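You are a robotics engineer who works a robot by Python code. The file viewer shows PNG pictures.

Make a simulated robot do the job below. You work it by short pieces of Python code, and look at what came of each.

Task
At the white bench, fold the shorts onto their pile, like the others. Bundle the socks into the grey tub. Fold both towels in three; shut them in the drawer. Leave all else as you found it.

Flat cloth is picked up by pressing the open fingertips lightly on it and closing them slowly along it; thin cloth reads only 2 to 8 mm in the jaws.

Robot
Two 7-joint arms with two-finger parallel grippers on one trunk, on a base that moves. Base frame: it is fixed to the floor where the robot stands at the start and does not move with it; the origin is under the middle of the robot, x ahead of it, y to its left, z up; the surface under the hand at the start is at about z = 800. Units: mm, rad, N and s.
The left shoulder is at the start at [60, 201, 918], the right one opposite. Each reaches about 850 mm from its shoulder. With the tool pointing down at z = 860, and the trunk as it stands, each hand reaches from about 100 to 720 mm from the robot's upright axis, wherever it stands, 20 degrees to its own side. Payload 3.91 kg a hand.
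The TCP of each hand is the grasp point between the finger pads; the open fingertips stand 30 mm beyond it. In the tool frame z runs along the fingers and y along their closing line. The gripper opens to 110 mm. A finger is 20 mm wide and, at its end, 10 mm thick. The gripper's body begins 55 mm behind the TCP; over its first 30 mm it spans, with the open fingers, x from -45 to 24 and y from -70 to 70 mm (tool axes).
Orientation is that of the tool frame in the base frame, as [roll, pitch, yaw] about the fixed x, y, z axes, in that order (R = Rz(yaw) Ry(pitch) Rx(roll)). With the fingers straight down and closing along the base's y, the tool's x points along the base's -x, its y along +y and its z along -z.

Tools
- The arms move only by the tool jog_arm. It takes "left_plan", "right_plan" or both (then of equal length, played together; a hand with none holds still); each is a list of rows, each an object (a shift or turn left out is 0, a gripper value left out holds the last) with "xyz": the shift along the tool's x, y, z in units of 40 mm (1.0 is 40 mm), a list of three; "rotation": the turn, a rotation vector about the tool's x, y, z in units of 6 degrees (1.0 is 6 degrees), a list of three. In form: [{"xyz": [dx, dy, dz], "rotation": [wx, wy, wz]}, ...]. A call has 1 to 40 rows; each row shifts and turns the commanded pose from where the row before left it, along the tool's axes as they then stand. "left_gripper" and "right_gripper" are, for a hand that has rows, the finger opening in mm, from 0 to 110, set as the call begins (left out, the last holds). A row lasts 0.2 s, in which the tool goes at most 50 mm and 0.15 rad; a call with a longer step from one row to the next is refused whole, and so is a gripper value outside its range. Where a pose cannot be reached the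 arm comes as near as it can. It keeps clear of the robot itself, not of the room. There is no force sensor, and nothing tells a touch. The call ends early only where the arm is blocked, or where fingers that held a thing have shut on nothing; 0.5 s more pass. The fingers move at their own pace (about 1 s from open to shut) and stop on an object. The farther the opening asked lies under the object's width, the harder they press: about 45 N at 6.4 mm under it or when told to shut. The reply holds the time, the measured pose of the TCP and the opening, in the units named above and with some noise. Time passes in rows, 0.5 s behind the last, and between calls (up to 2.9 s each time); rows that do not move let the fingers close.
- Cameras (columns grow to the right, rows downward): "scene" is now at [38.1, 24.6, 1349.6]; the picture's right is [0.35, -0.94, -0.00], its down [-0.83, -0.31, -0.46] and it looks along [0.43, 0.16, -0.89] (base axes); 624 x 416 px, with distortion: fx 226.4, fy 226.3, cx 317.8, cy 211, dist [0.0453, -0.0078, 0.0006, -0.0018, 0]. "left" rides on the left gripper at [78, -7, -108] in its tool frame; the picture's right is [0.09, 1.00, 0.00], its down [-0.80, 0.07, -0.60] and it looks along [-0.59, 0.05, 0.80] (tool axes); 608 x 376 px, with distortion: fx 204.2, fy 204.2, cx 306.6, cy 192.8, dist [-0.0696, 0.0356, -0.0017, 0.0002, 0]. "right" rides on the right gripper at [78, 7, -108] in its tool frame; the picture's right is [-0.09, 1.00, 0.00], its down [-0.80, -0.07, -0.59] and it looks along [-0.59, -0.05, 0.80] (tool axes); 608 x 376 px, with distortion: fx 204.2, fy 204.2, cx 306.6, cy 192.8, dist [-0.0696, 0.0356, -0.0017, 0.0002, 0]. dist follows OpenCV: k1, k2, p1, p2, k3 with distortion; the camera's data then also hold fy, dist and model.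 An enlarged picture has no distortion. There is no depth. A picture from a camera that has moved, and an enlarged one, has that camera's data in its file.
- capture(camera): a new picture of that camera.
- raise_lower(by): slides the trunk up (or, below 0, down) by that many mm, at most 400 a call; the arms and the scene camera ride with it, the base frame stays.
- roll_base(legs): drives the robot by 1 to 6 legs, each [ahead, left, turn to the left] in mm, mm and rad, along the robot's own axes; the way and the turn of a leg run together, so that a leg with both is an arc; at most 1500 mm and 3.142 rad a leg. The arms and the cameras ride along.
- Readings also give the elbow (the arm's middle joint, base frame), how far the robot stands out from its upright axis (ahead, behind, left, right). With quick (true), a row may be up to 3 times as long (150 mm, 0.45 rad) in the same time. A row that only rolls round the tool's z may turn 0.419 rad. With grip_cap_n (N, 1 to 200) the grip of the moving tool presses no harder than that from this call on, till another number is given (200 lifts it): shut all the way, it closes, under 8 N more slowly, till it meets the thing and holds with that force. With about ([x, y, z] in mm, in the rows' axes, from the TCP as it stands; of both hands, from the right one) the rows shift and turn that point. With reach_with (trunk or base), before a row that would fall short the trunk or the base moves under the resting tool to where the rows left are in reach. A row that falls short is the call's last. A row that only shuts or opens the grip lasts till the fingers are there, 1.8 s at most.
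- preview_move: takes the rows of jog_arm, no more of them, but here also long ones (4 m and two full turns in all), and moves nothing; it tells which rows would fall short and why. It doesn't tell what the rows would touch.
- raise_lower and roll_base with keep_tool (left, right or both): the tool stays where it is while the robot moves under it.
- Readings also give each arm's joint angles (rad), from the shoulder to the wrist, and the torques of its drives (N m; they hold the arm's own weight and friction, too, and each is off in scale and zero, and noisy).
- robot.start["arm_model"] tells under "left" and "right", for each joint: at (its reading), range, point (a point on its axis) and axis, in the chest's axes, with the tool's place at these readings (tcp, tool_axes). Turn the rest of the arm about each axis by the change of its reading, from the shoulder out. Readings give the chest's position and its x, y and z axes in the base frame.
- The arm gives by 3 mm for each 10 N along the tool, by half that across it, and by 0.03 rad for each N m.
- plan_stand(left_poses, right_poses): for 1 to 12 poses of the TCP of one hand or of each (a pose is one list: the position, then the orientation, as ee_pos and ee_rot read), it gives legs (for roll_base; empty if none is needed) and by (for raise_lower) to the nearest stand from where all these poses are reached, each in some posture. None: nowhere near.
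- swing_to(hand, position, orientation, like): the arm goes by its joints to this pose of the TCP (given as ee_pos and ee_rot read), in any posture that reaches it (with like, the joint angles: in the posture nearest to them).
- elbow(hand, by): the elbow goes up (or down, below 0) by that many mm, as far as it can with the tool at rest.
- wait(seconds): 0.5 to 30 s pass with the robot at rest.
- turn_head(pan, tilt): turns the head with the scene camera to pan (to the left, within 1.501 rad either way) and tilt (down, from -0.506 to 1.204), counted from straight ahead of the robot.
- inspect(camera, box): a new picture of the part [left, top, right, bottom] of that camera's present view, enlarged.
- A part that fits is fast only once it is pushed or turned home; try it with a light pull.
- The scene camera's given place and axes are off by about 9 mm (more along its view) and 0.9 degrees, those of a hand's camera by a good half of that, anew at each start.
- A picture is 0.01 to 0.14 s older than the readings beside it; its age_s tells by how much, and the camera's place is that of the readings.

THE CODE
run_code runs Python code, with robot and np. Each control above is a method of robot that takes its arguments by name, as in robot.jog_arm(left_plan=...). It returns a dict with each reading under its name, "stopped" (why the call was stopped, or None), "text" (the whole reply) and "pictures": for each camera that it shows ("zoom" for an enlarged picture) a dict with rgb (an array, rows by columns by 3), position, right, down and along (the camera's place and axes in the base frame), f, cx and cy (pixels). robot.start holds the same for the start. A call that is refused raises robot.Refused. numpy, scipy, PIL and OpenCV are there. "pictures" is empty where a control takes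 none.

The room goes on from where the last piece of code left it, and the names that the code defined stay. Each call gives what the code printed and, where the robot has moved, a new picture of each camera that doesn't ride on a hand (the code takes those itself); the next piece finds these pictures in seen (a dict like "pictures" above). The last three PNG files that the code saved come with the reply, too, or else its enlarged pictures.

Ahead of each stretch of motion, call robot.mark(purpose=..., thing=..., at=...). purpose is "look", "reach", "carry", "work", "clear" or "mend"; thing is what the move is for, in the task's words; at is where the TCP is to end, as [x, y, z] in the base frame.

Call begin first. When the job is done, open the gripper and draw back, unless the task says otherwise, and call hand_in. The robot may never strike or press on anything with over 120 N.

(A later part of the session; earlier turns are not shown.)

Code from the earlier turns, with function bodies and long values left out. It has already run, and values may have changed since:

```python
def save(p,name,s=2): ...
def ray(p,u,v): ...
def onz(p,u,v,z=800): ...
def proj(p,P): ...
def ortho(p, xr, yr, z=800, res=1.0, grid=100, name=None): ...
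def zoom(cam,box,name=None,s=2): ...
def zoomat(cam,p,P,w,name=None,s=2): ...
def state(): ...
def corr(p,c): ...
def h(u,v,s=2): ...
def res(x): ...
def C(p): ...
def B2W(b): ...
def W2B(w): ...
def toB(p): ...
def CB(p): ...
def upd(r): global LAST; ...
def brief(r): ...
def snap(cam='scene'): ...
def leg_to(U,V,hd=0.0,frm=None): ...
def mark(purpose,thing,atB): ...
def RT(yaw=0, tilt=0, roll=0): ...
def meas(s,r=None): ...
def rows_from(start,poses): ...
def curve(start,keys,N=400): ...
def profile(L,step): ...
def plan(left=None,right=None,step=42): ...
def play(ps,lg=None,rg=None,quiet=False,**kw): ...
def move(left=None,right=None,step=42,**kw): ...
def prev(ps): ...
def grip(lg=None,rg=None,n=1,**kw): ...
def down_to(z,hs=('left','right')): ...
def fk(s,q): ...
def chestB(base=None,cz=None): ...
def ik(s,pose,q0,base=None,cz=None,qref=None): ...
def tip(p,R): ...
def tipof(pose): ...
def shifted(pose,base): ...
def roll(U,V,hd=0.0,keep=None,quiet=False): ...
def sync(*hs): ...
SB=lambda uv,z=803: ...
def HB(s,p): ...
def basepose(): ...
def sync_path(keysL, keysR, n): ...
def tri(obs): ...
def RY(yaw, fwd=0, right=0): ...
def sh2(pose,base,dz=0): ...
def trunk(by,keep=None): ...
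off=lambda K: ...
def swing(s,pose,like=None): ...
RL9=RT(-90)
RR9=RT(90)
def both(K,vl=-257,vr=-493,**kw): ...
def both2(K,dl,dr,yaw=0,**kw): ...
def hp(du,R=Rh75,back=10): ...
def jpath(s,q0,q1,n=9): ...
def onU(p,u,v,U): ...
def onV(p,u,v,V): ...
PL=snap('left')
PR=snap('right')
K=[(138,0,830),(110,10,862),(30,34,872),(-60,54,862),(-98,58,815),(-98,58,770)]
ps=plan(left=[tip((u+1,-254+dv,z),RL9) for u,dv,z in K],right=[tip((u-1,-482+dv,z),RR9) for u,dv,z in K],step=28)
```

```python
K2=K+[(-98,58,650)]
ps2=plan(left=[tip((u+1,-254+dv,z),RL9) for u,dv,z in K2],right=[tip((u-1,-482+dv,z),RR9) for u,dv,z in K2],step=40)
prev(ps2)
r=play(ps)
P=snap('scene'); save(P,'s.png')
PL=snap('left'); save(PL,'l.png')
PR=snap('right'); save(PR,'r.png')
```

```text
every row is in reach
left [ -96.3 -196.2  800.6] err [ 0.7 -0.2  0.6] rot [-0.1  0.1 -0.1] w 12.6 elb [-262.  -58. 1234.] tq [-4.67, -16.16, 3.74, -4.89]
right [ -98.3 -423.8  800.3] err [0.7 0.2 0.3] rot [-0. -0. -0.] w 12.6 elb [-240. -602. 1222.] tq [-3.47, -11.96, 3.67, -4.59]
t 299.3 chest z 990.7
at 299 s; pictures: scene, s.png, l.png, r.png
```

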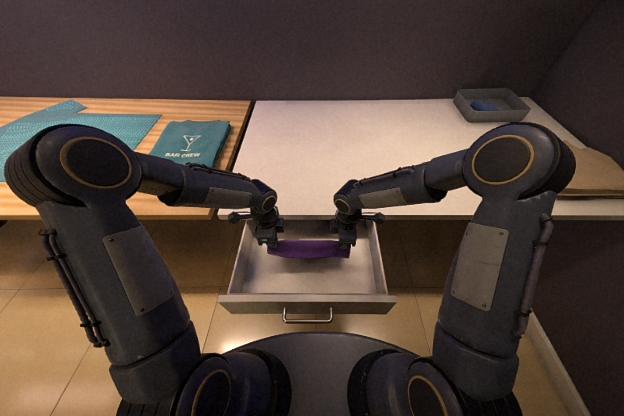

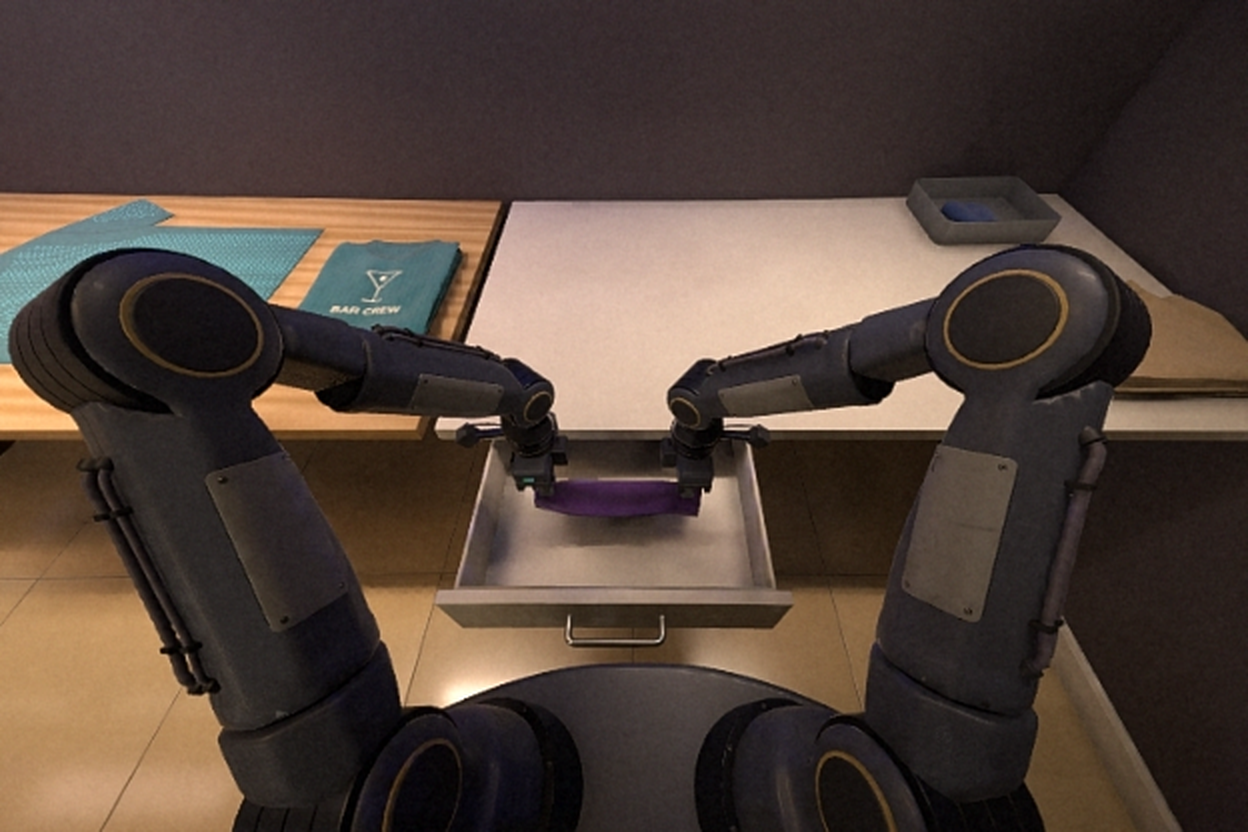

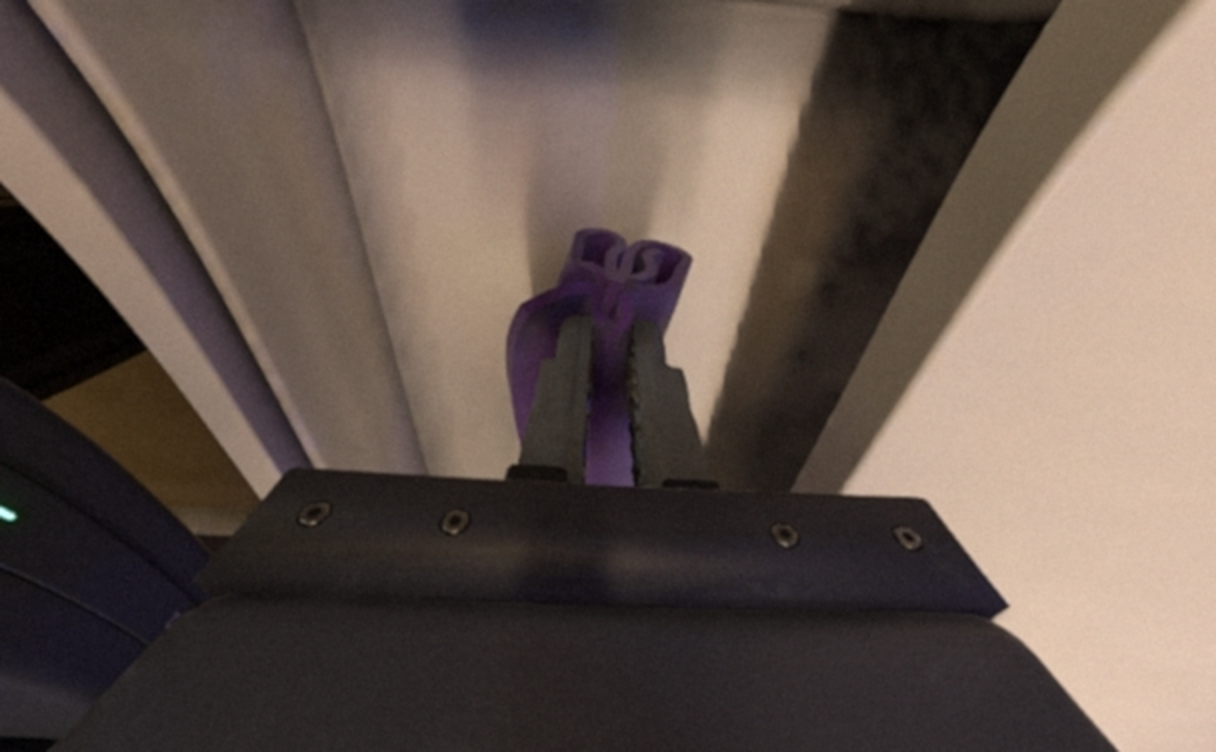

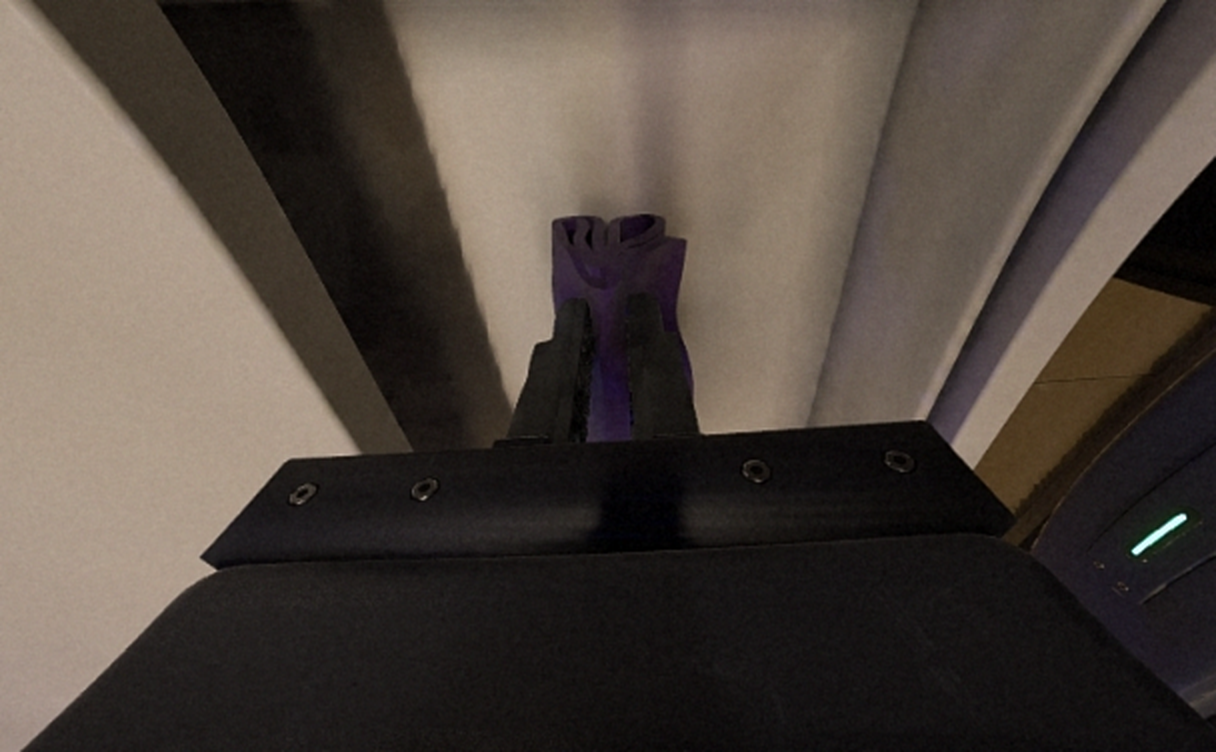

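```python
cl=HB('left',PL); cr=HB('right',PR); cs=CB(P)
for uv in [(295,10),(350,250),(400,400),(425,470)]:
    print('L',onU(cl,*h(*uv),-259).round(0))
for uv in [(918,5),(860,220),(808,420)]:
    print('R',onU(cr,*h(*uv),-259).round(0))
# bench edge
print(onz(cl,*h(1020,260),801).round(0),onz(cr,*h(200,235),801).round(0))
# feet at the ends
for uv in [(595,230),(660,242),(690,258),(575,235),(520,305)]:
    print('Lf',onV(cl,*h(*uv),-196+26).round(0))
for uv in [(575,216),(640,214),(553,222),(665,220),(686,240)]:
    print('Rf',onV(cr,*h(*uv),-424-24).round(0))
zoom('left',[240,90,380,200],'l.png')
zoom('right',[240,85,380,195],'r.png')
zoom('scene',[250,215,370,285],'s.png')
```

```text
L [-259. -103.  637.]
L [-259. -213.  654.]
L [-259. -337.  647.]
L [-259. -427.  642.]
R [-259. -510.  631.]
R [-259. -409.  630.]
R [-259. -232.  626.]
[   2. -146.  801.] [   1. -473.  801.]
Lf [-106. -170.  725.]
Lf [ -80. -170.  734.]
Lf [ -70. -170.  750.]
Lf [-114. -170.  734.]
Lf [-123. -170.  800.]
Rf [ -85. -448.  717.]
Rf [-113. -448.  724.]
Rf [ -76. -448.  723.]
Rf [-122. -448.  737.]
Rf [-126. -448.  764.]
at 299 s; pictures: l.png, r.png, s.png
```

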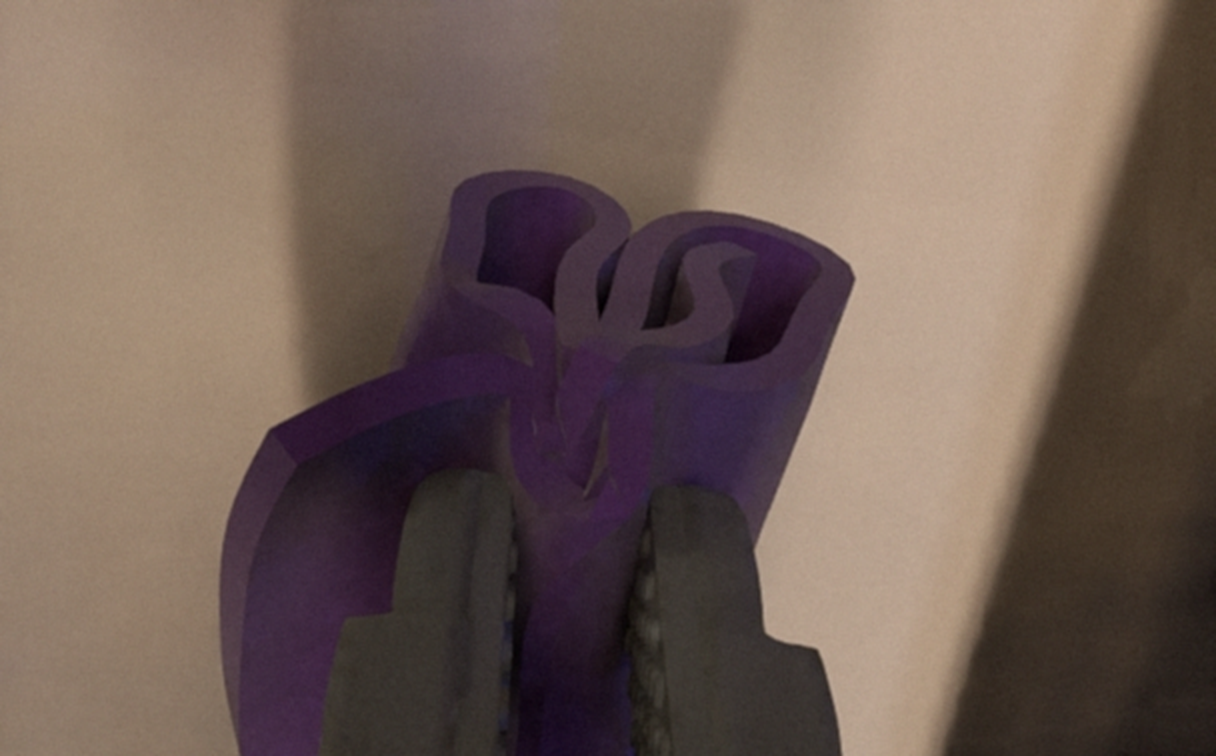

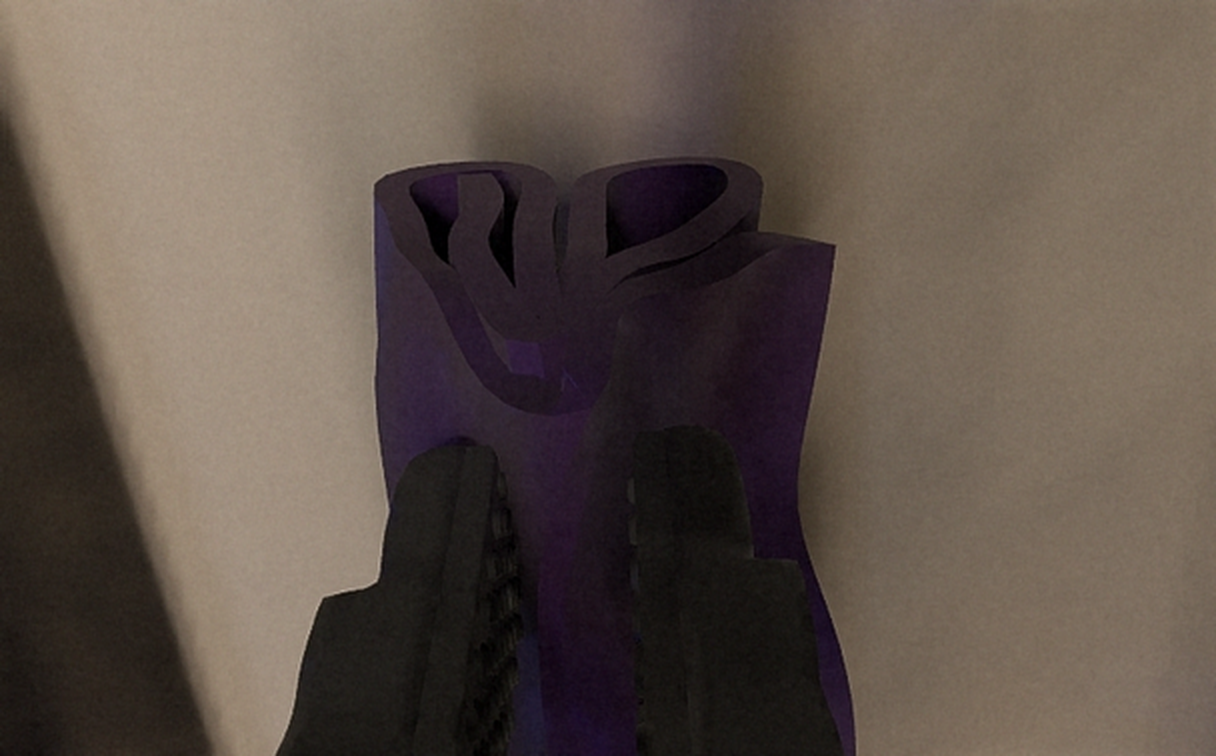

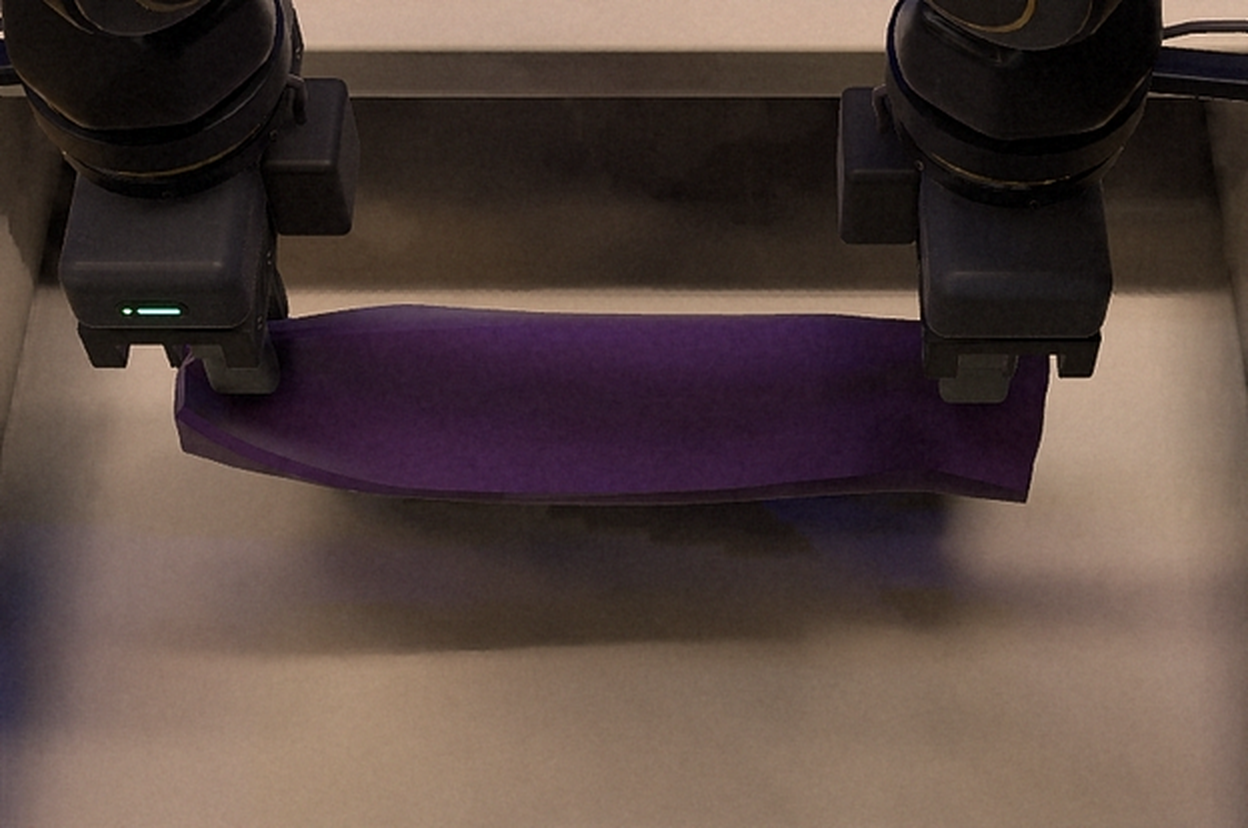

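```python
import copy
def camshift(c,d):
    c2=dict(c); c2['position']=np.array(c['position'])+np.array(d); return c2
mL=meas('left')[0]; mR=meas('right')[0]
c1=camshift(cl,np.array([141.3,-255.6,875])-mL)
c2=camshift(cl,np.array([140.3,-255.2,839.8])-mL)
r1=camshift(cr,np.array([139.1,-481.1,874.9])-mR)
for U in (-250,-255,-259,-263,-268):
    print(U,[round(onU(c,*h(*uv),U)[2]) for c,uv in [(c1,(250,443)),(c2,(230,467)),(r1,(965,445)),(cl,(425,470)),(cl,(400,400)),(cr,(808,420)),(cr,(860,220))]])
# side wall/floor line seen from scene camera
z=zoom('scene',[215,205,405,325],'s.png')
```

```text
-250 [659, 656, 643, 657, 662, 643, 646]
-255 [655, 653, 639, 648, 654, 633, 637]
-259 [652, 650, 635, 642, 647, 626, 630]
-263 [648, 647, 632, 635, 641, 619, 623]
-268 [644, 643, 627, 627, 633, 610, 614]
at 299 s; pictures: s.png
```

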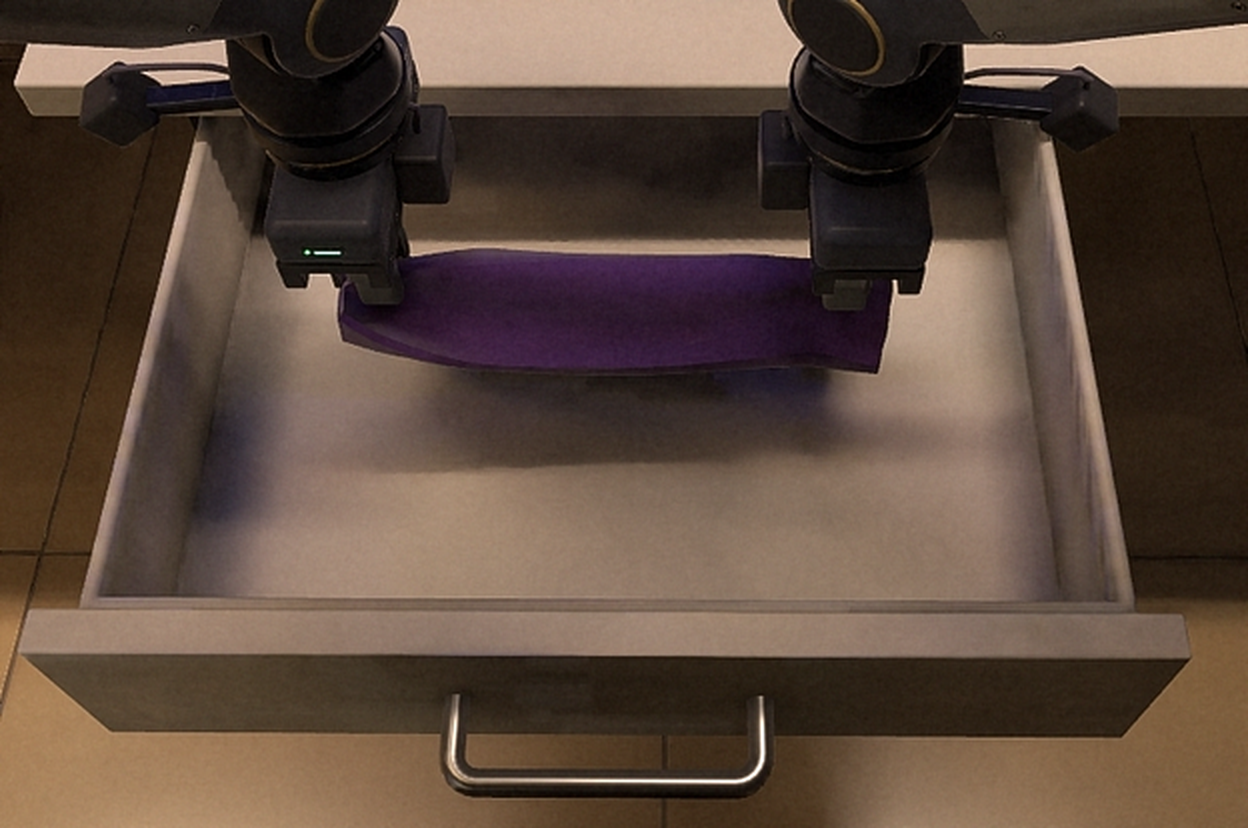

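```python
def pk(K,step=28,**kw):
    return move(left=[tip((u+1,-254+dv,z),RL9) for u,dv,z in K],right=[tip((u-1,-482+dv,z),RR9) for u,dv,z in K],step=step,**kw)
r=pk([(-98,100,738),(-98,116,713),(-98,95,704),(-98,50,695),(-98,2,685)],step=25)
PL=snap('left'); PR=snap('right')
zoom('left',[220,90,400,210],'l.png')
zoom('right',[220,85,400,205],'r.png')
zoom('scene',[215,205,405,325],'s.png')
```

```text
left [ -96.6 -252.7  715.4] err [ 0.4 -0.7  0.4] rot [ 0.   0.1 -0.1] w 12.2 elb [-204. -119. 1184.] tq [-5.02, -19.19, 2.6, -2.86]
right [ -97.9 -480.8  715.5] err [ 1.1 -0.8  0.5] rot [ 0.1 -0.  -0. ] w 12.6 elb [-210. -618. 1180.] tq [-4.4, -11.96, 3.08, -3.56]
t 302.1 chest z 990.7
at 302 s; pictures: scene, l.png, r.png, s.png
```

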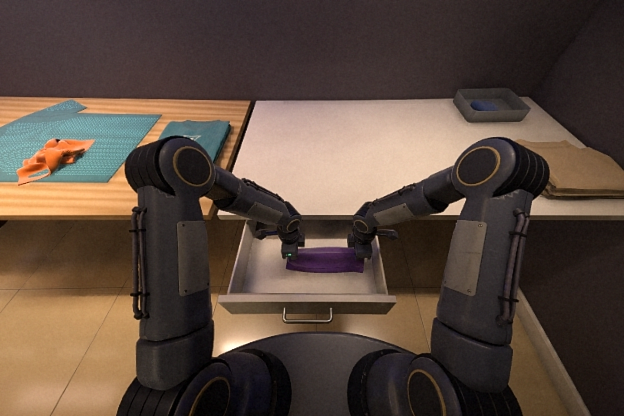

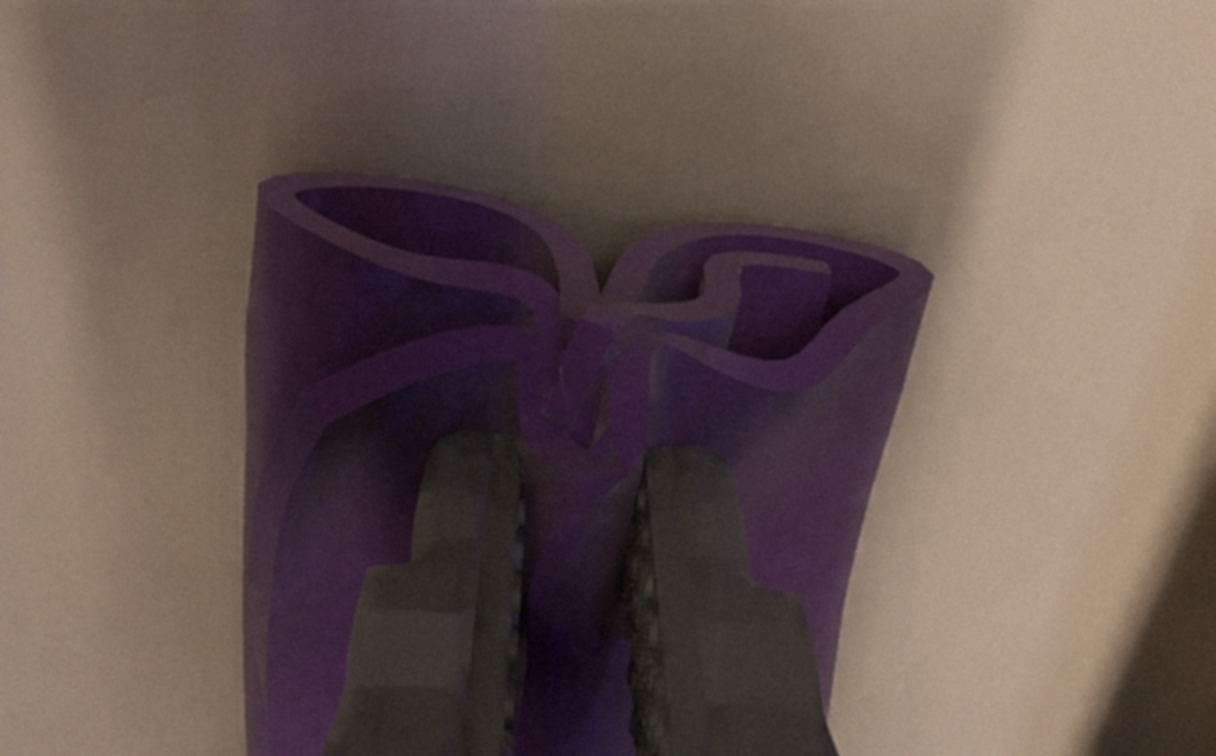

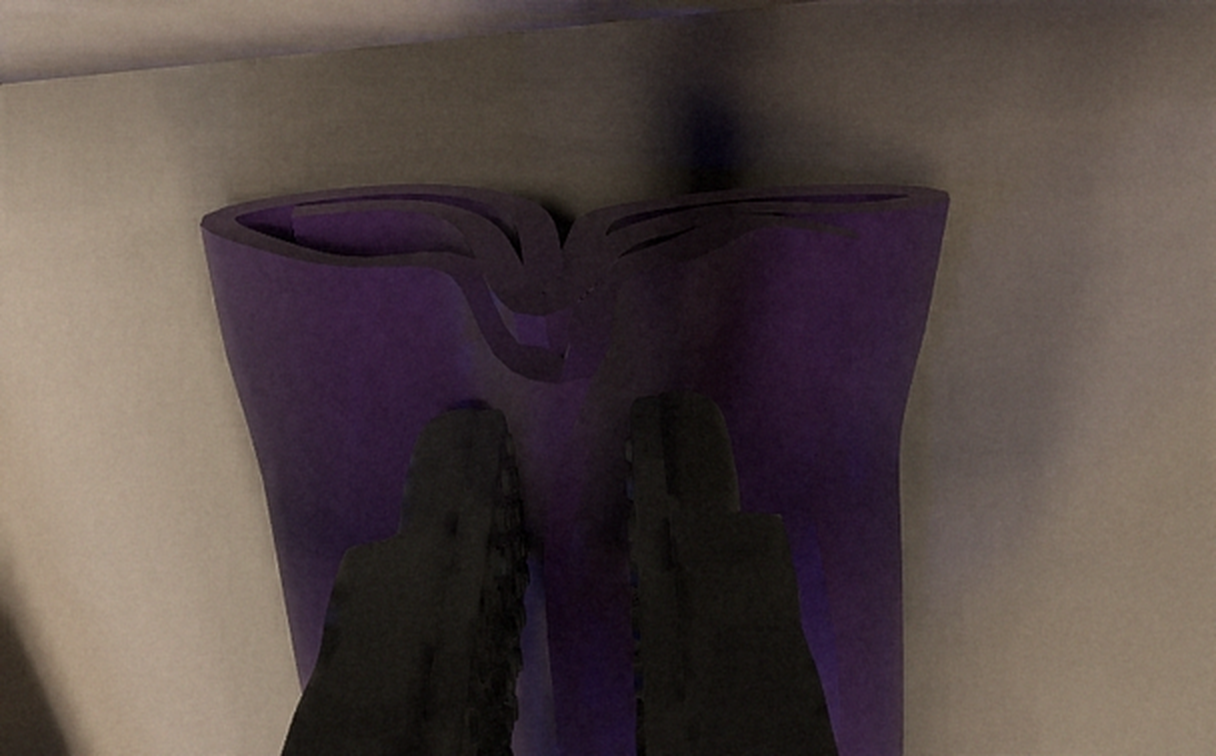

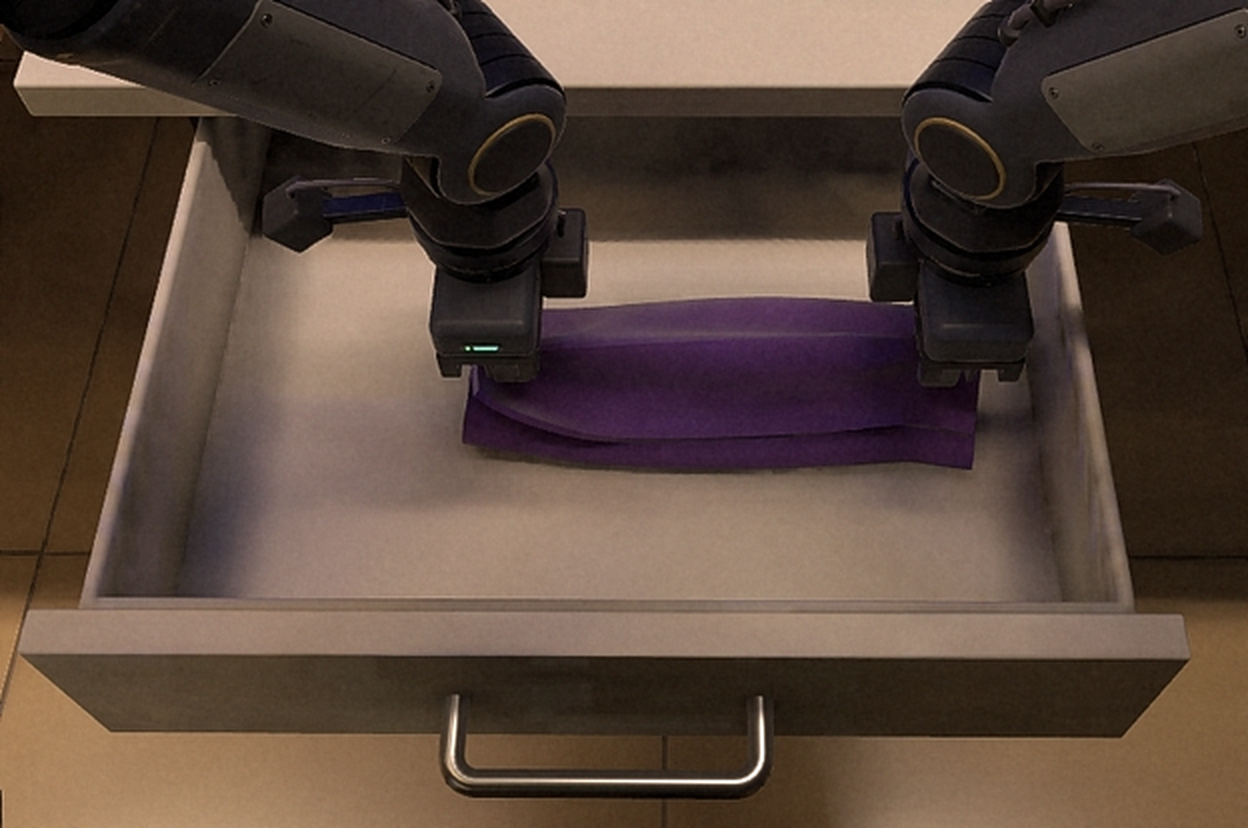

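```python
r=pk([(-98,30,676),(-98,54,666)],step=20)
PL=snap('left'); PR=snap('right')
cl=HB('left',PL); cr=HB('right',PR)
save(PL,'l.png'); save(PR,'r.png')
zoom('scene',[215,205,405,325],'s.png')
```

```text
left [ -96.4 -200.4  696.5] err [ 0.6 -0.4  0.5] rot [ 0.   0.1 -0.1] w 12.2 elb [-203.  -89. 1175.] tq [-4.93, -18.53, 2.48, -2.37]
right [ -98.1 -428.3  696.7] err [ 0.9 -0.3  0.7] rot [ 0.   0.1 -0. ] w 12.6 elb [-191. -575. 1163.] tq [-3.77, -12.24, 3.47, -2.64]
t 303.6 chest z 990.7
at 305 s; pictures: scene, l.png, r.png, s.png
```

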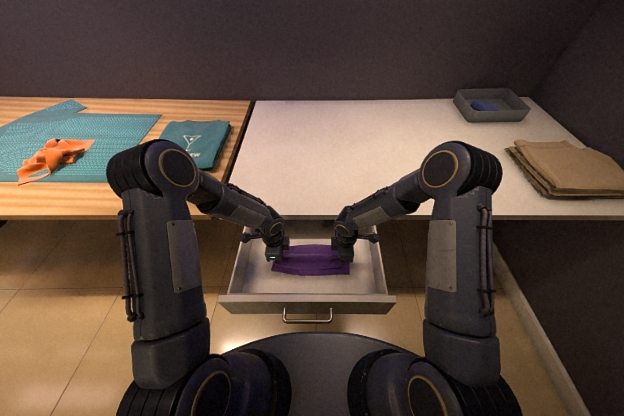

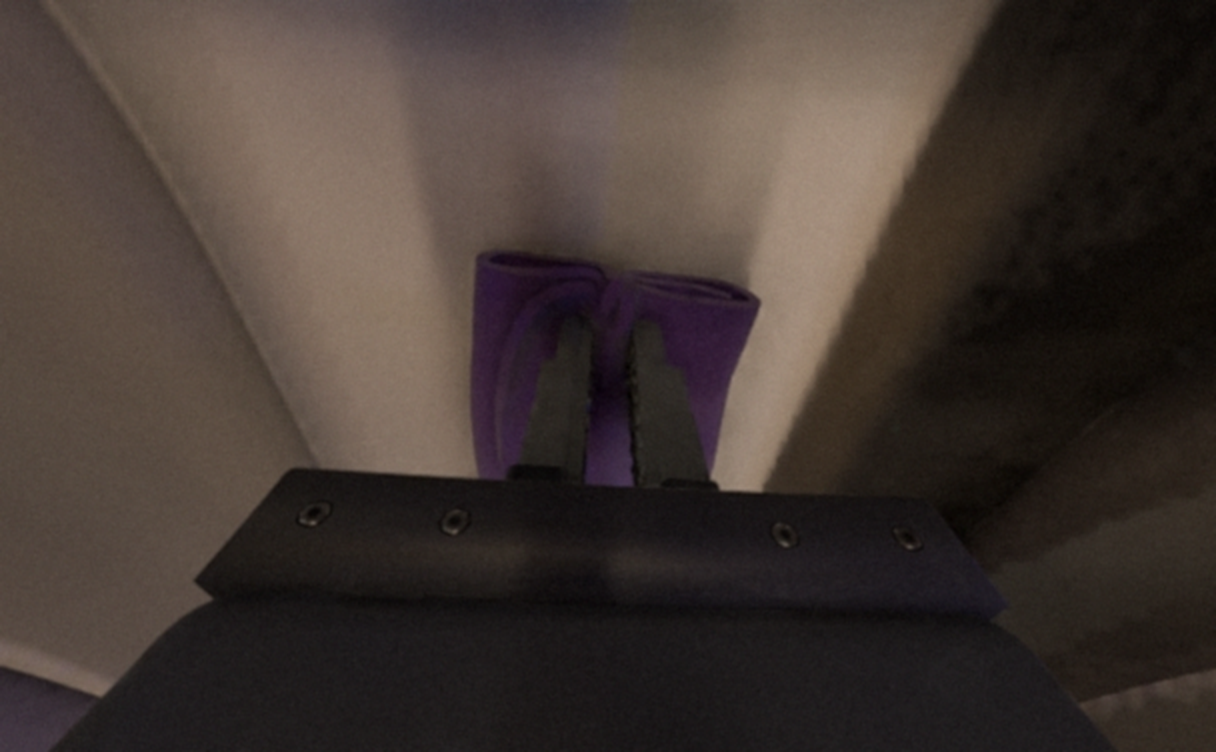

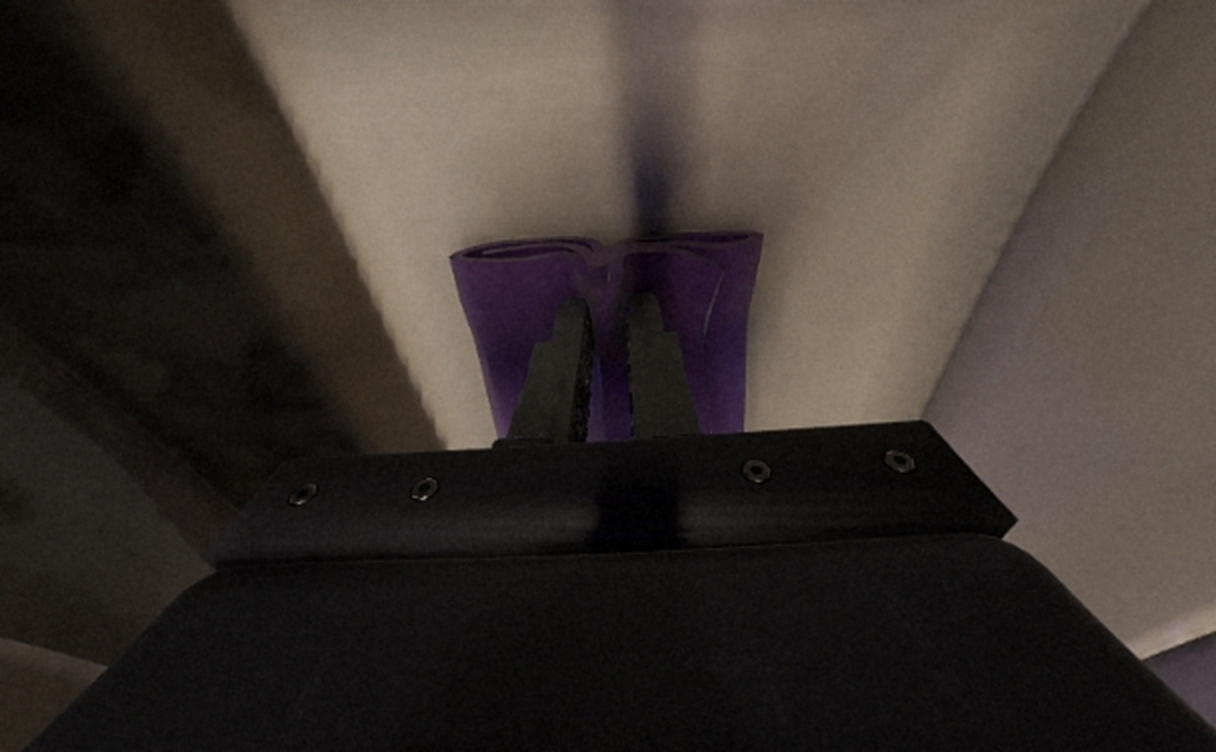

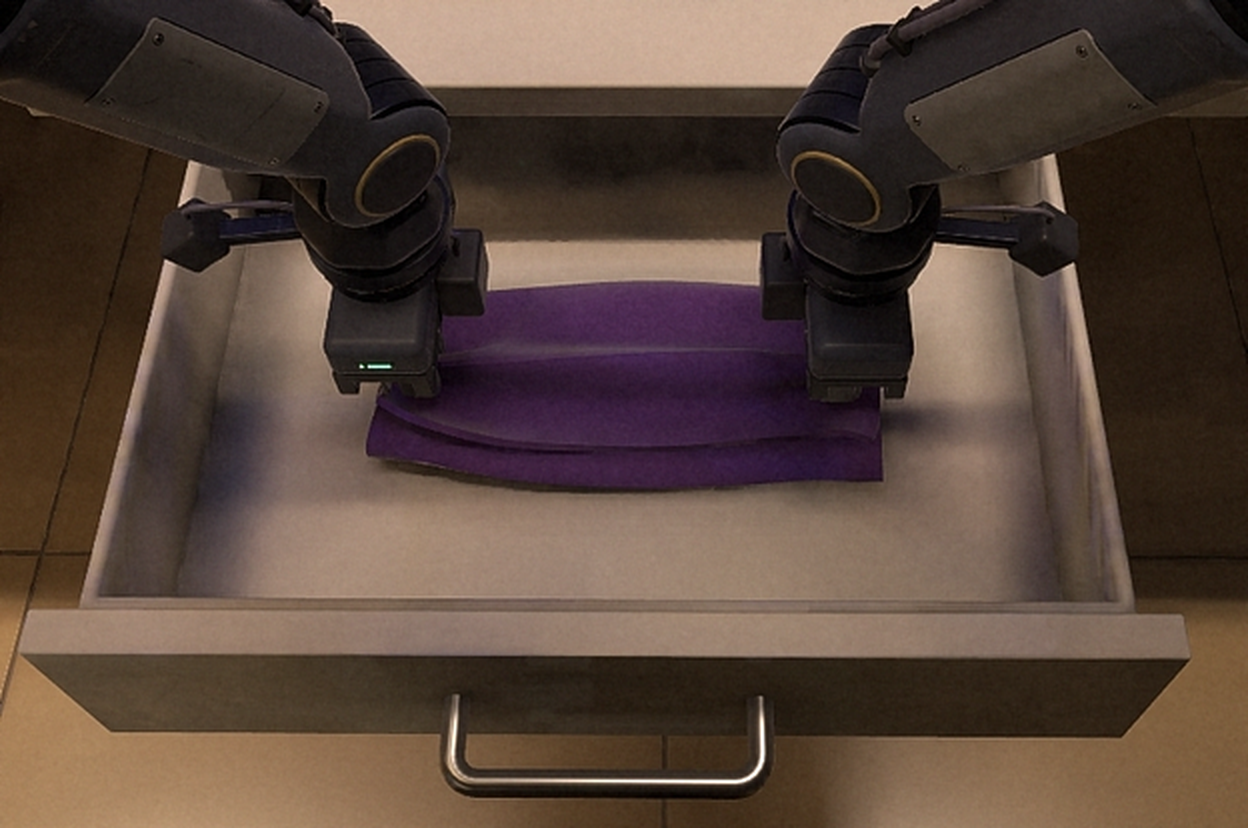

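```python
r=pk([(-98,58,658)],step=20)
```

```text
left [ -96.2 -197.1  690.1] err [ 0.8 -1.1  2.1] rot [-0.2  0.  -0.1] w 12.2 elb [-199.  -88. 1171.] tq [-4.21, -17.43, 0.66, -2.5]
right [ -98.3 -424.9  690.8] err [ 0.7 -0.9  2.8] rot [-0.1  0.1 -0. ] w 12.6 elb [-188. -570. 1158.] tq [-3.66, -10.41, 3.26, -2.11]
t 308.8 chest z 990.9
at 309 s; pictures: scene
```

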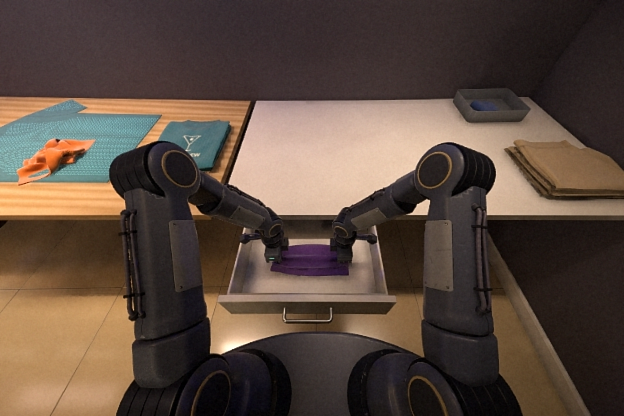

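```python
mark('work','folded purple towel: spread flat in the drawer',(-97,-196,688))
r=grip(52,52,n=1)
PL=snap('left'); PR=snap('right')
zoom('left',[190,90,430,238],'l.png')
zoom('right',[190,85,430,233],'r.png')
zoom('scene',[215,205,405,325],'s.png')
```

```text
left [ -96.4 -195.2  689.4] err [0.6 0.8 1.4] rot [-0.2  0.1 -0.1] w 51.7 elb [-199.  -87. 1170.] tq [-5.65, -16.46, 2.29, -2.44]
right [ -98.2 -424.7  689.5] err [ 0.8 -0.7  1.5] rot [-0.2  0.2 -0. ] w 51.0 elb [-188. -569. 1157.] tq [-4.25, -11.33, 2.56, -2.58]
t 309.7 chest z 990.7
at 310 s; pictures: scene, l.png, r.png, s.png
```

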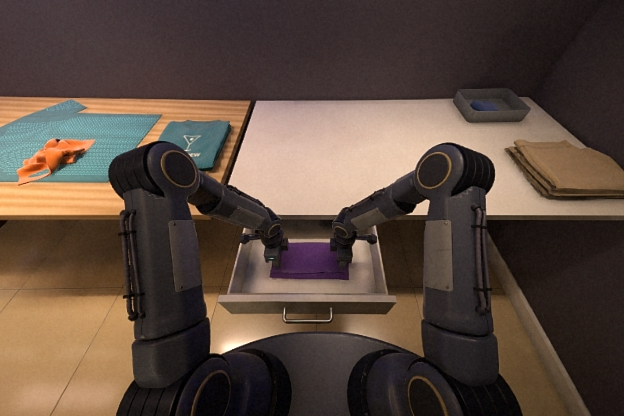

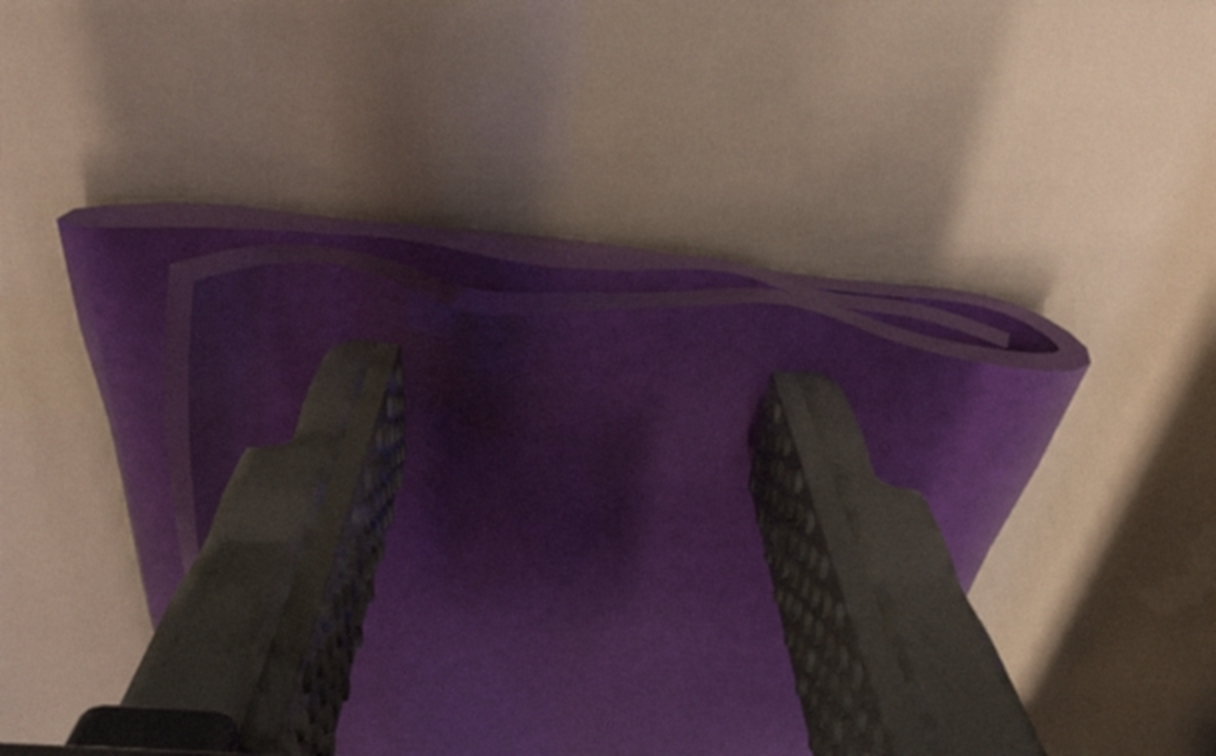

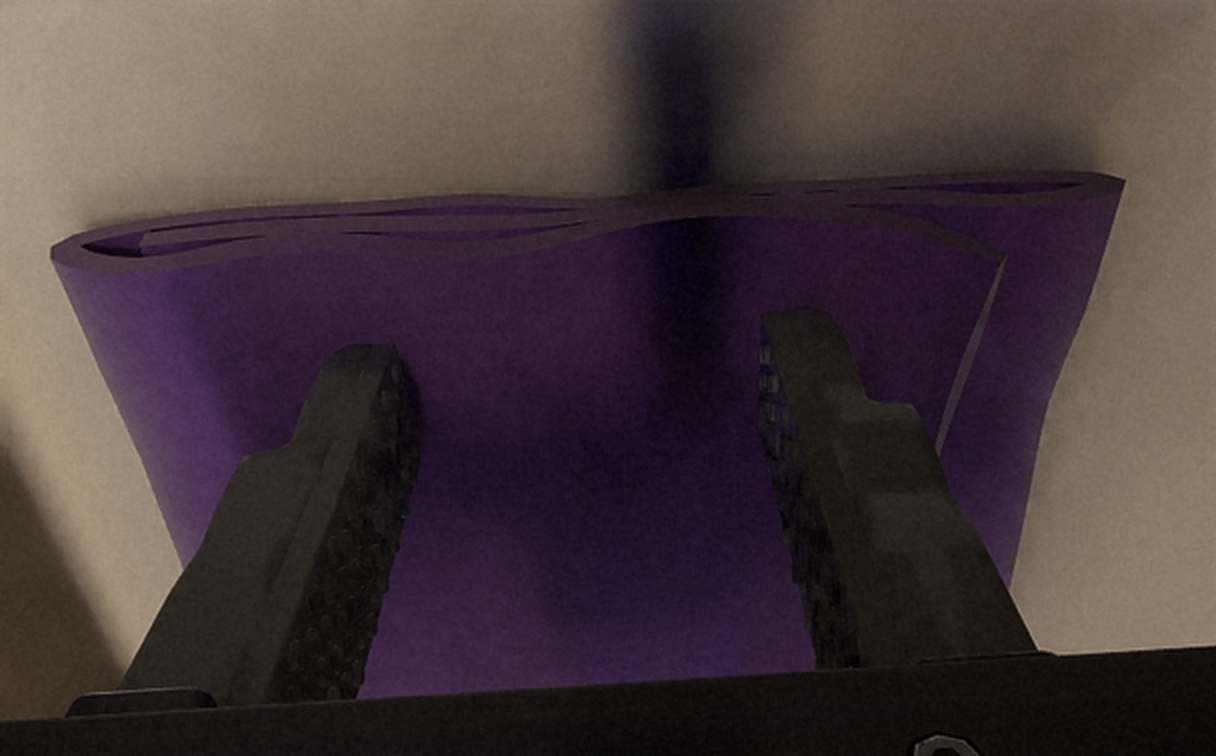

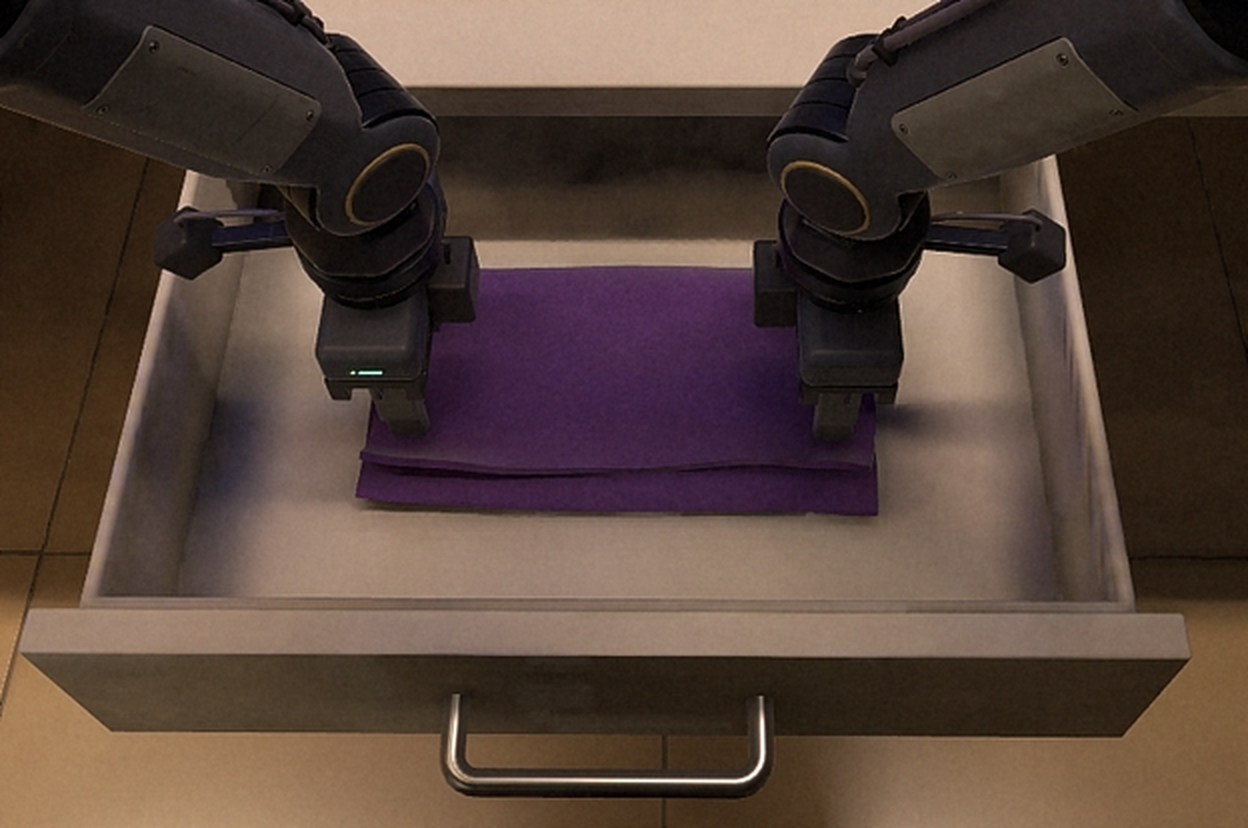

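```python
mark('reach','folded purple towel: near part, to slide it back',(-143,-208,690))
r=both([(-98,690,2)],-198,-422,step=30)
r=both([(-118,692,14),(-130,676,22),(-131,662,22)],-208,-412,step=20,lg=12,rg=12)
PL=snap('left'); PR=snap('right')
save(PL,'l.png'); save(PR,'r.png')
```

```text
left [ -98.5 -198.5  720.8] err [ 0.6 -0.5  0.8] rot [-0.1  0.3  0. ] w 52.4 elb [-218.  -86. 1196.] tq [-5.19, -17.11, 3.72, -3.4]
right [ -98.2 -422.5  720. ] err [ 0.8 -0.5  0. ] rot [-0.2  0.2 -0.1] w 51.7 elb [-204. -572. 1182.] tq [-5.2, -12.38, 3.36, -3.4]
t 310.8 chest z 990.6
left [-141.7 -208.3  691.5] err [ 0.6 -0.3  1.7] rot [ 0.   0.  -0.1] w 12.2 elb [-197.  -58. 1154.] tq [-4.86, -15.74, 3.48, 0.08]
right [-140.9 -411.7  691. ] err [1.3 0.3 1.2] rot [-0.2 -0.1  0.2] w 11.6 elb [-352. -264. 1122.] tq [-2.43, -9.77, -2.0, -0.33]
t 313.6 chest z 990.7
at 314 s; pictures: scene, l.png, r.png
```

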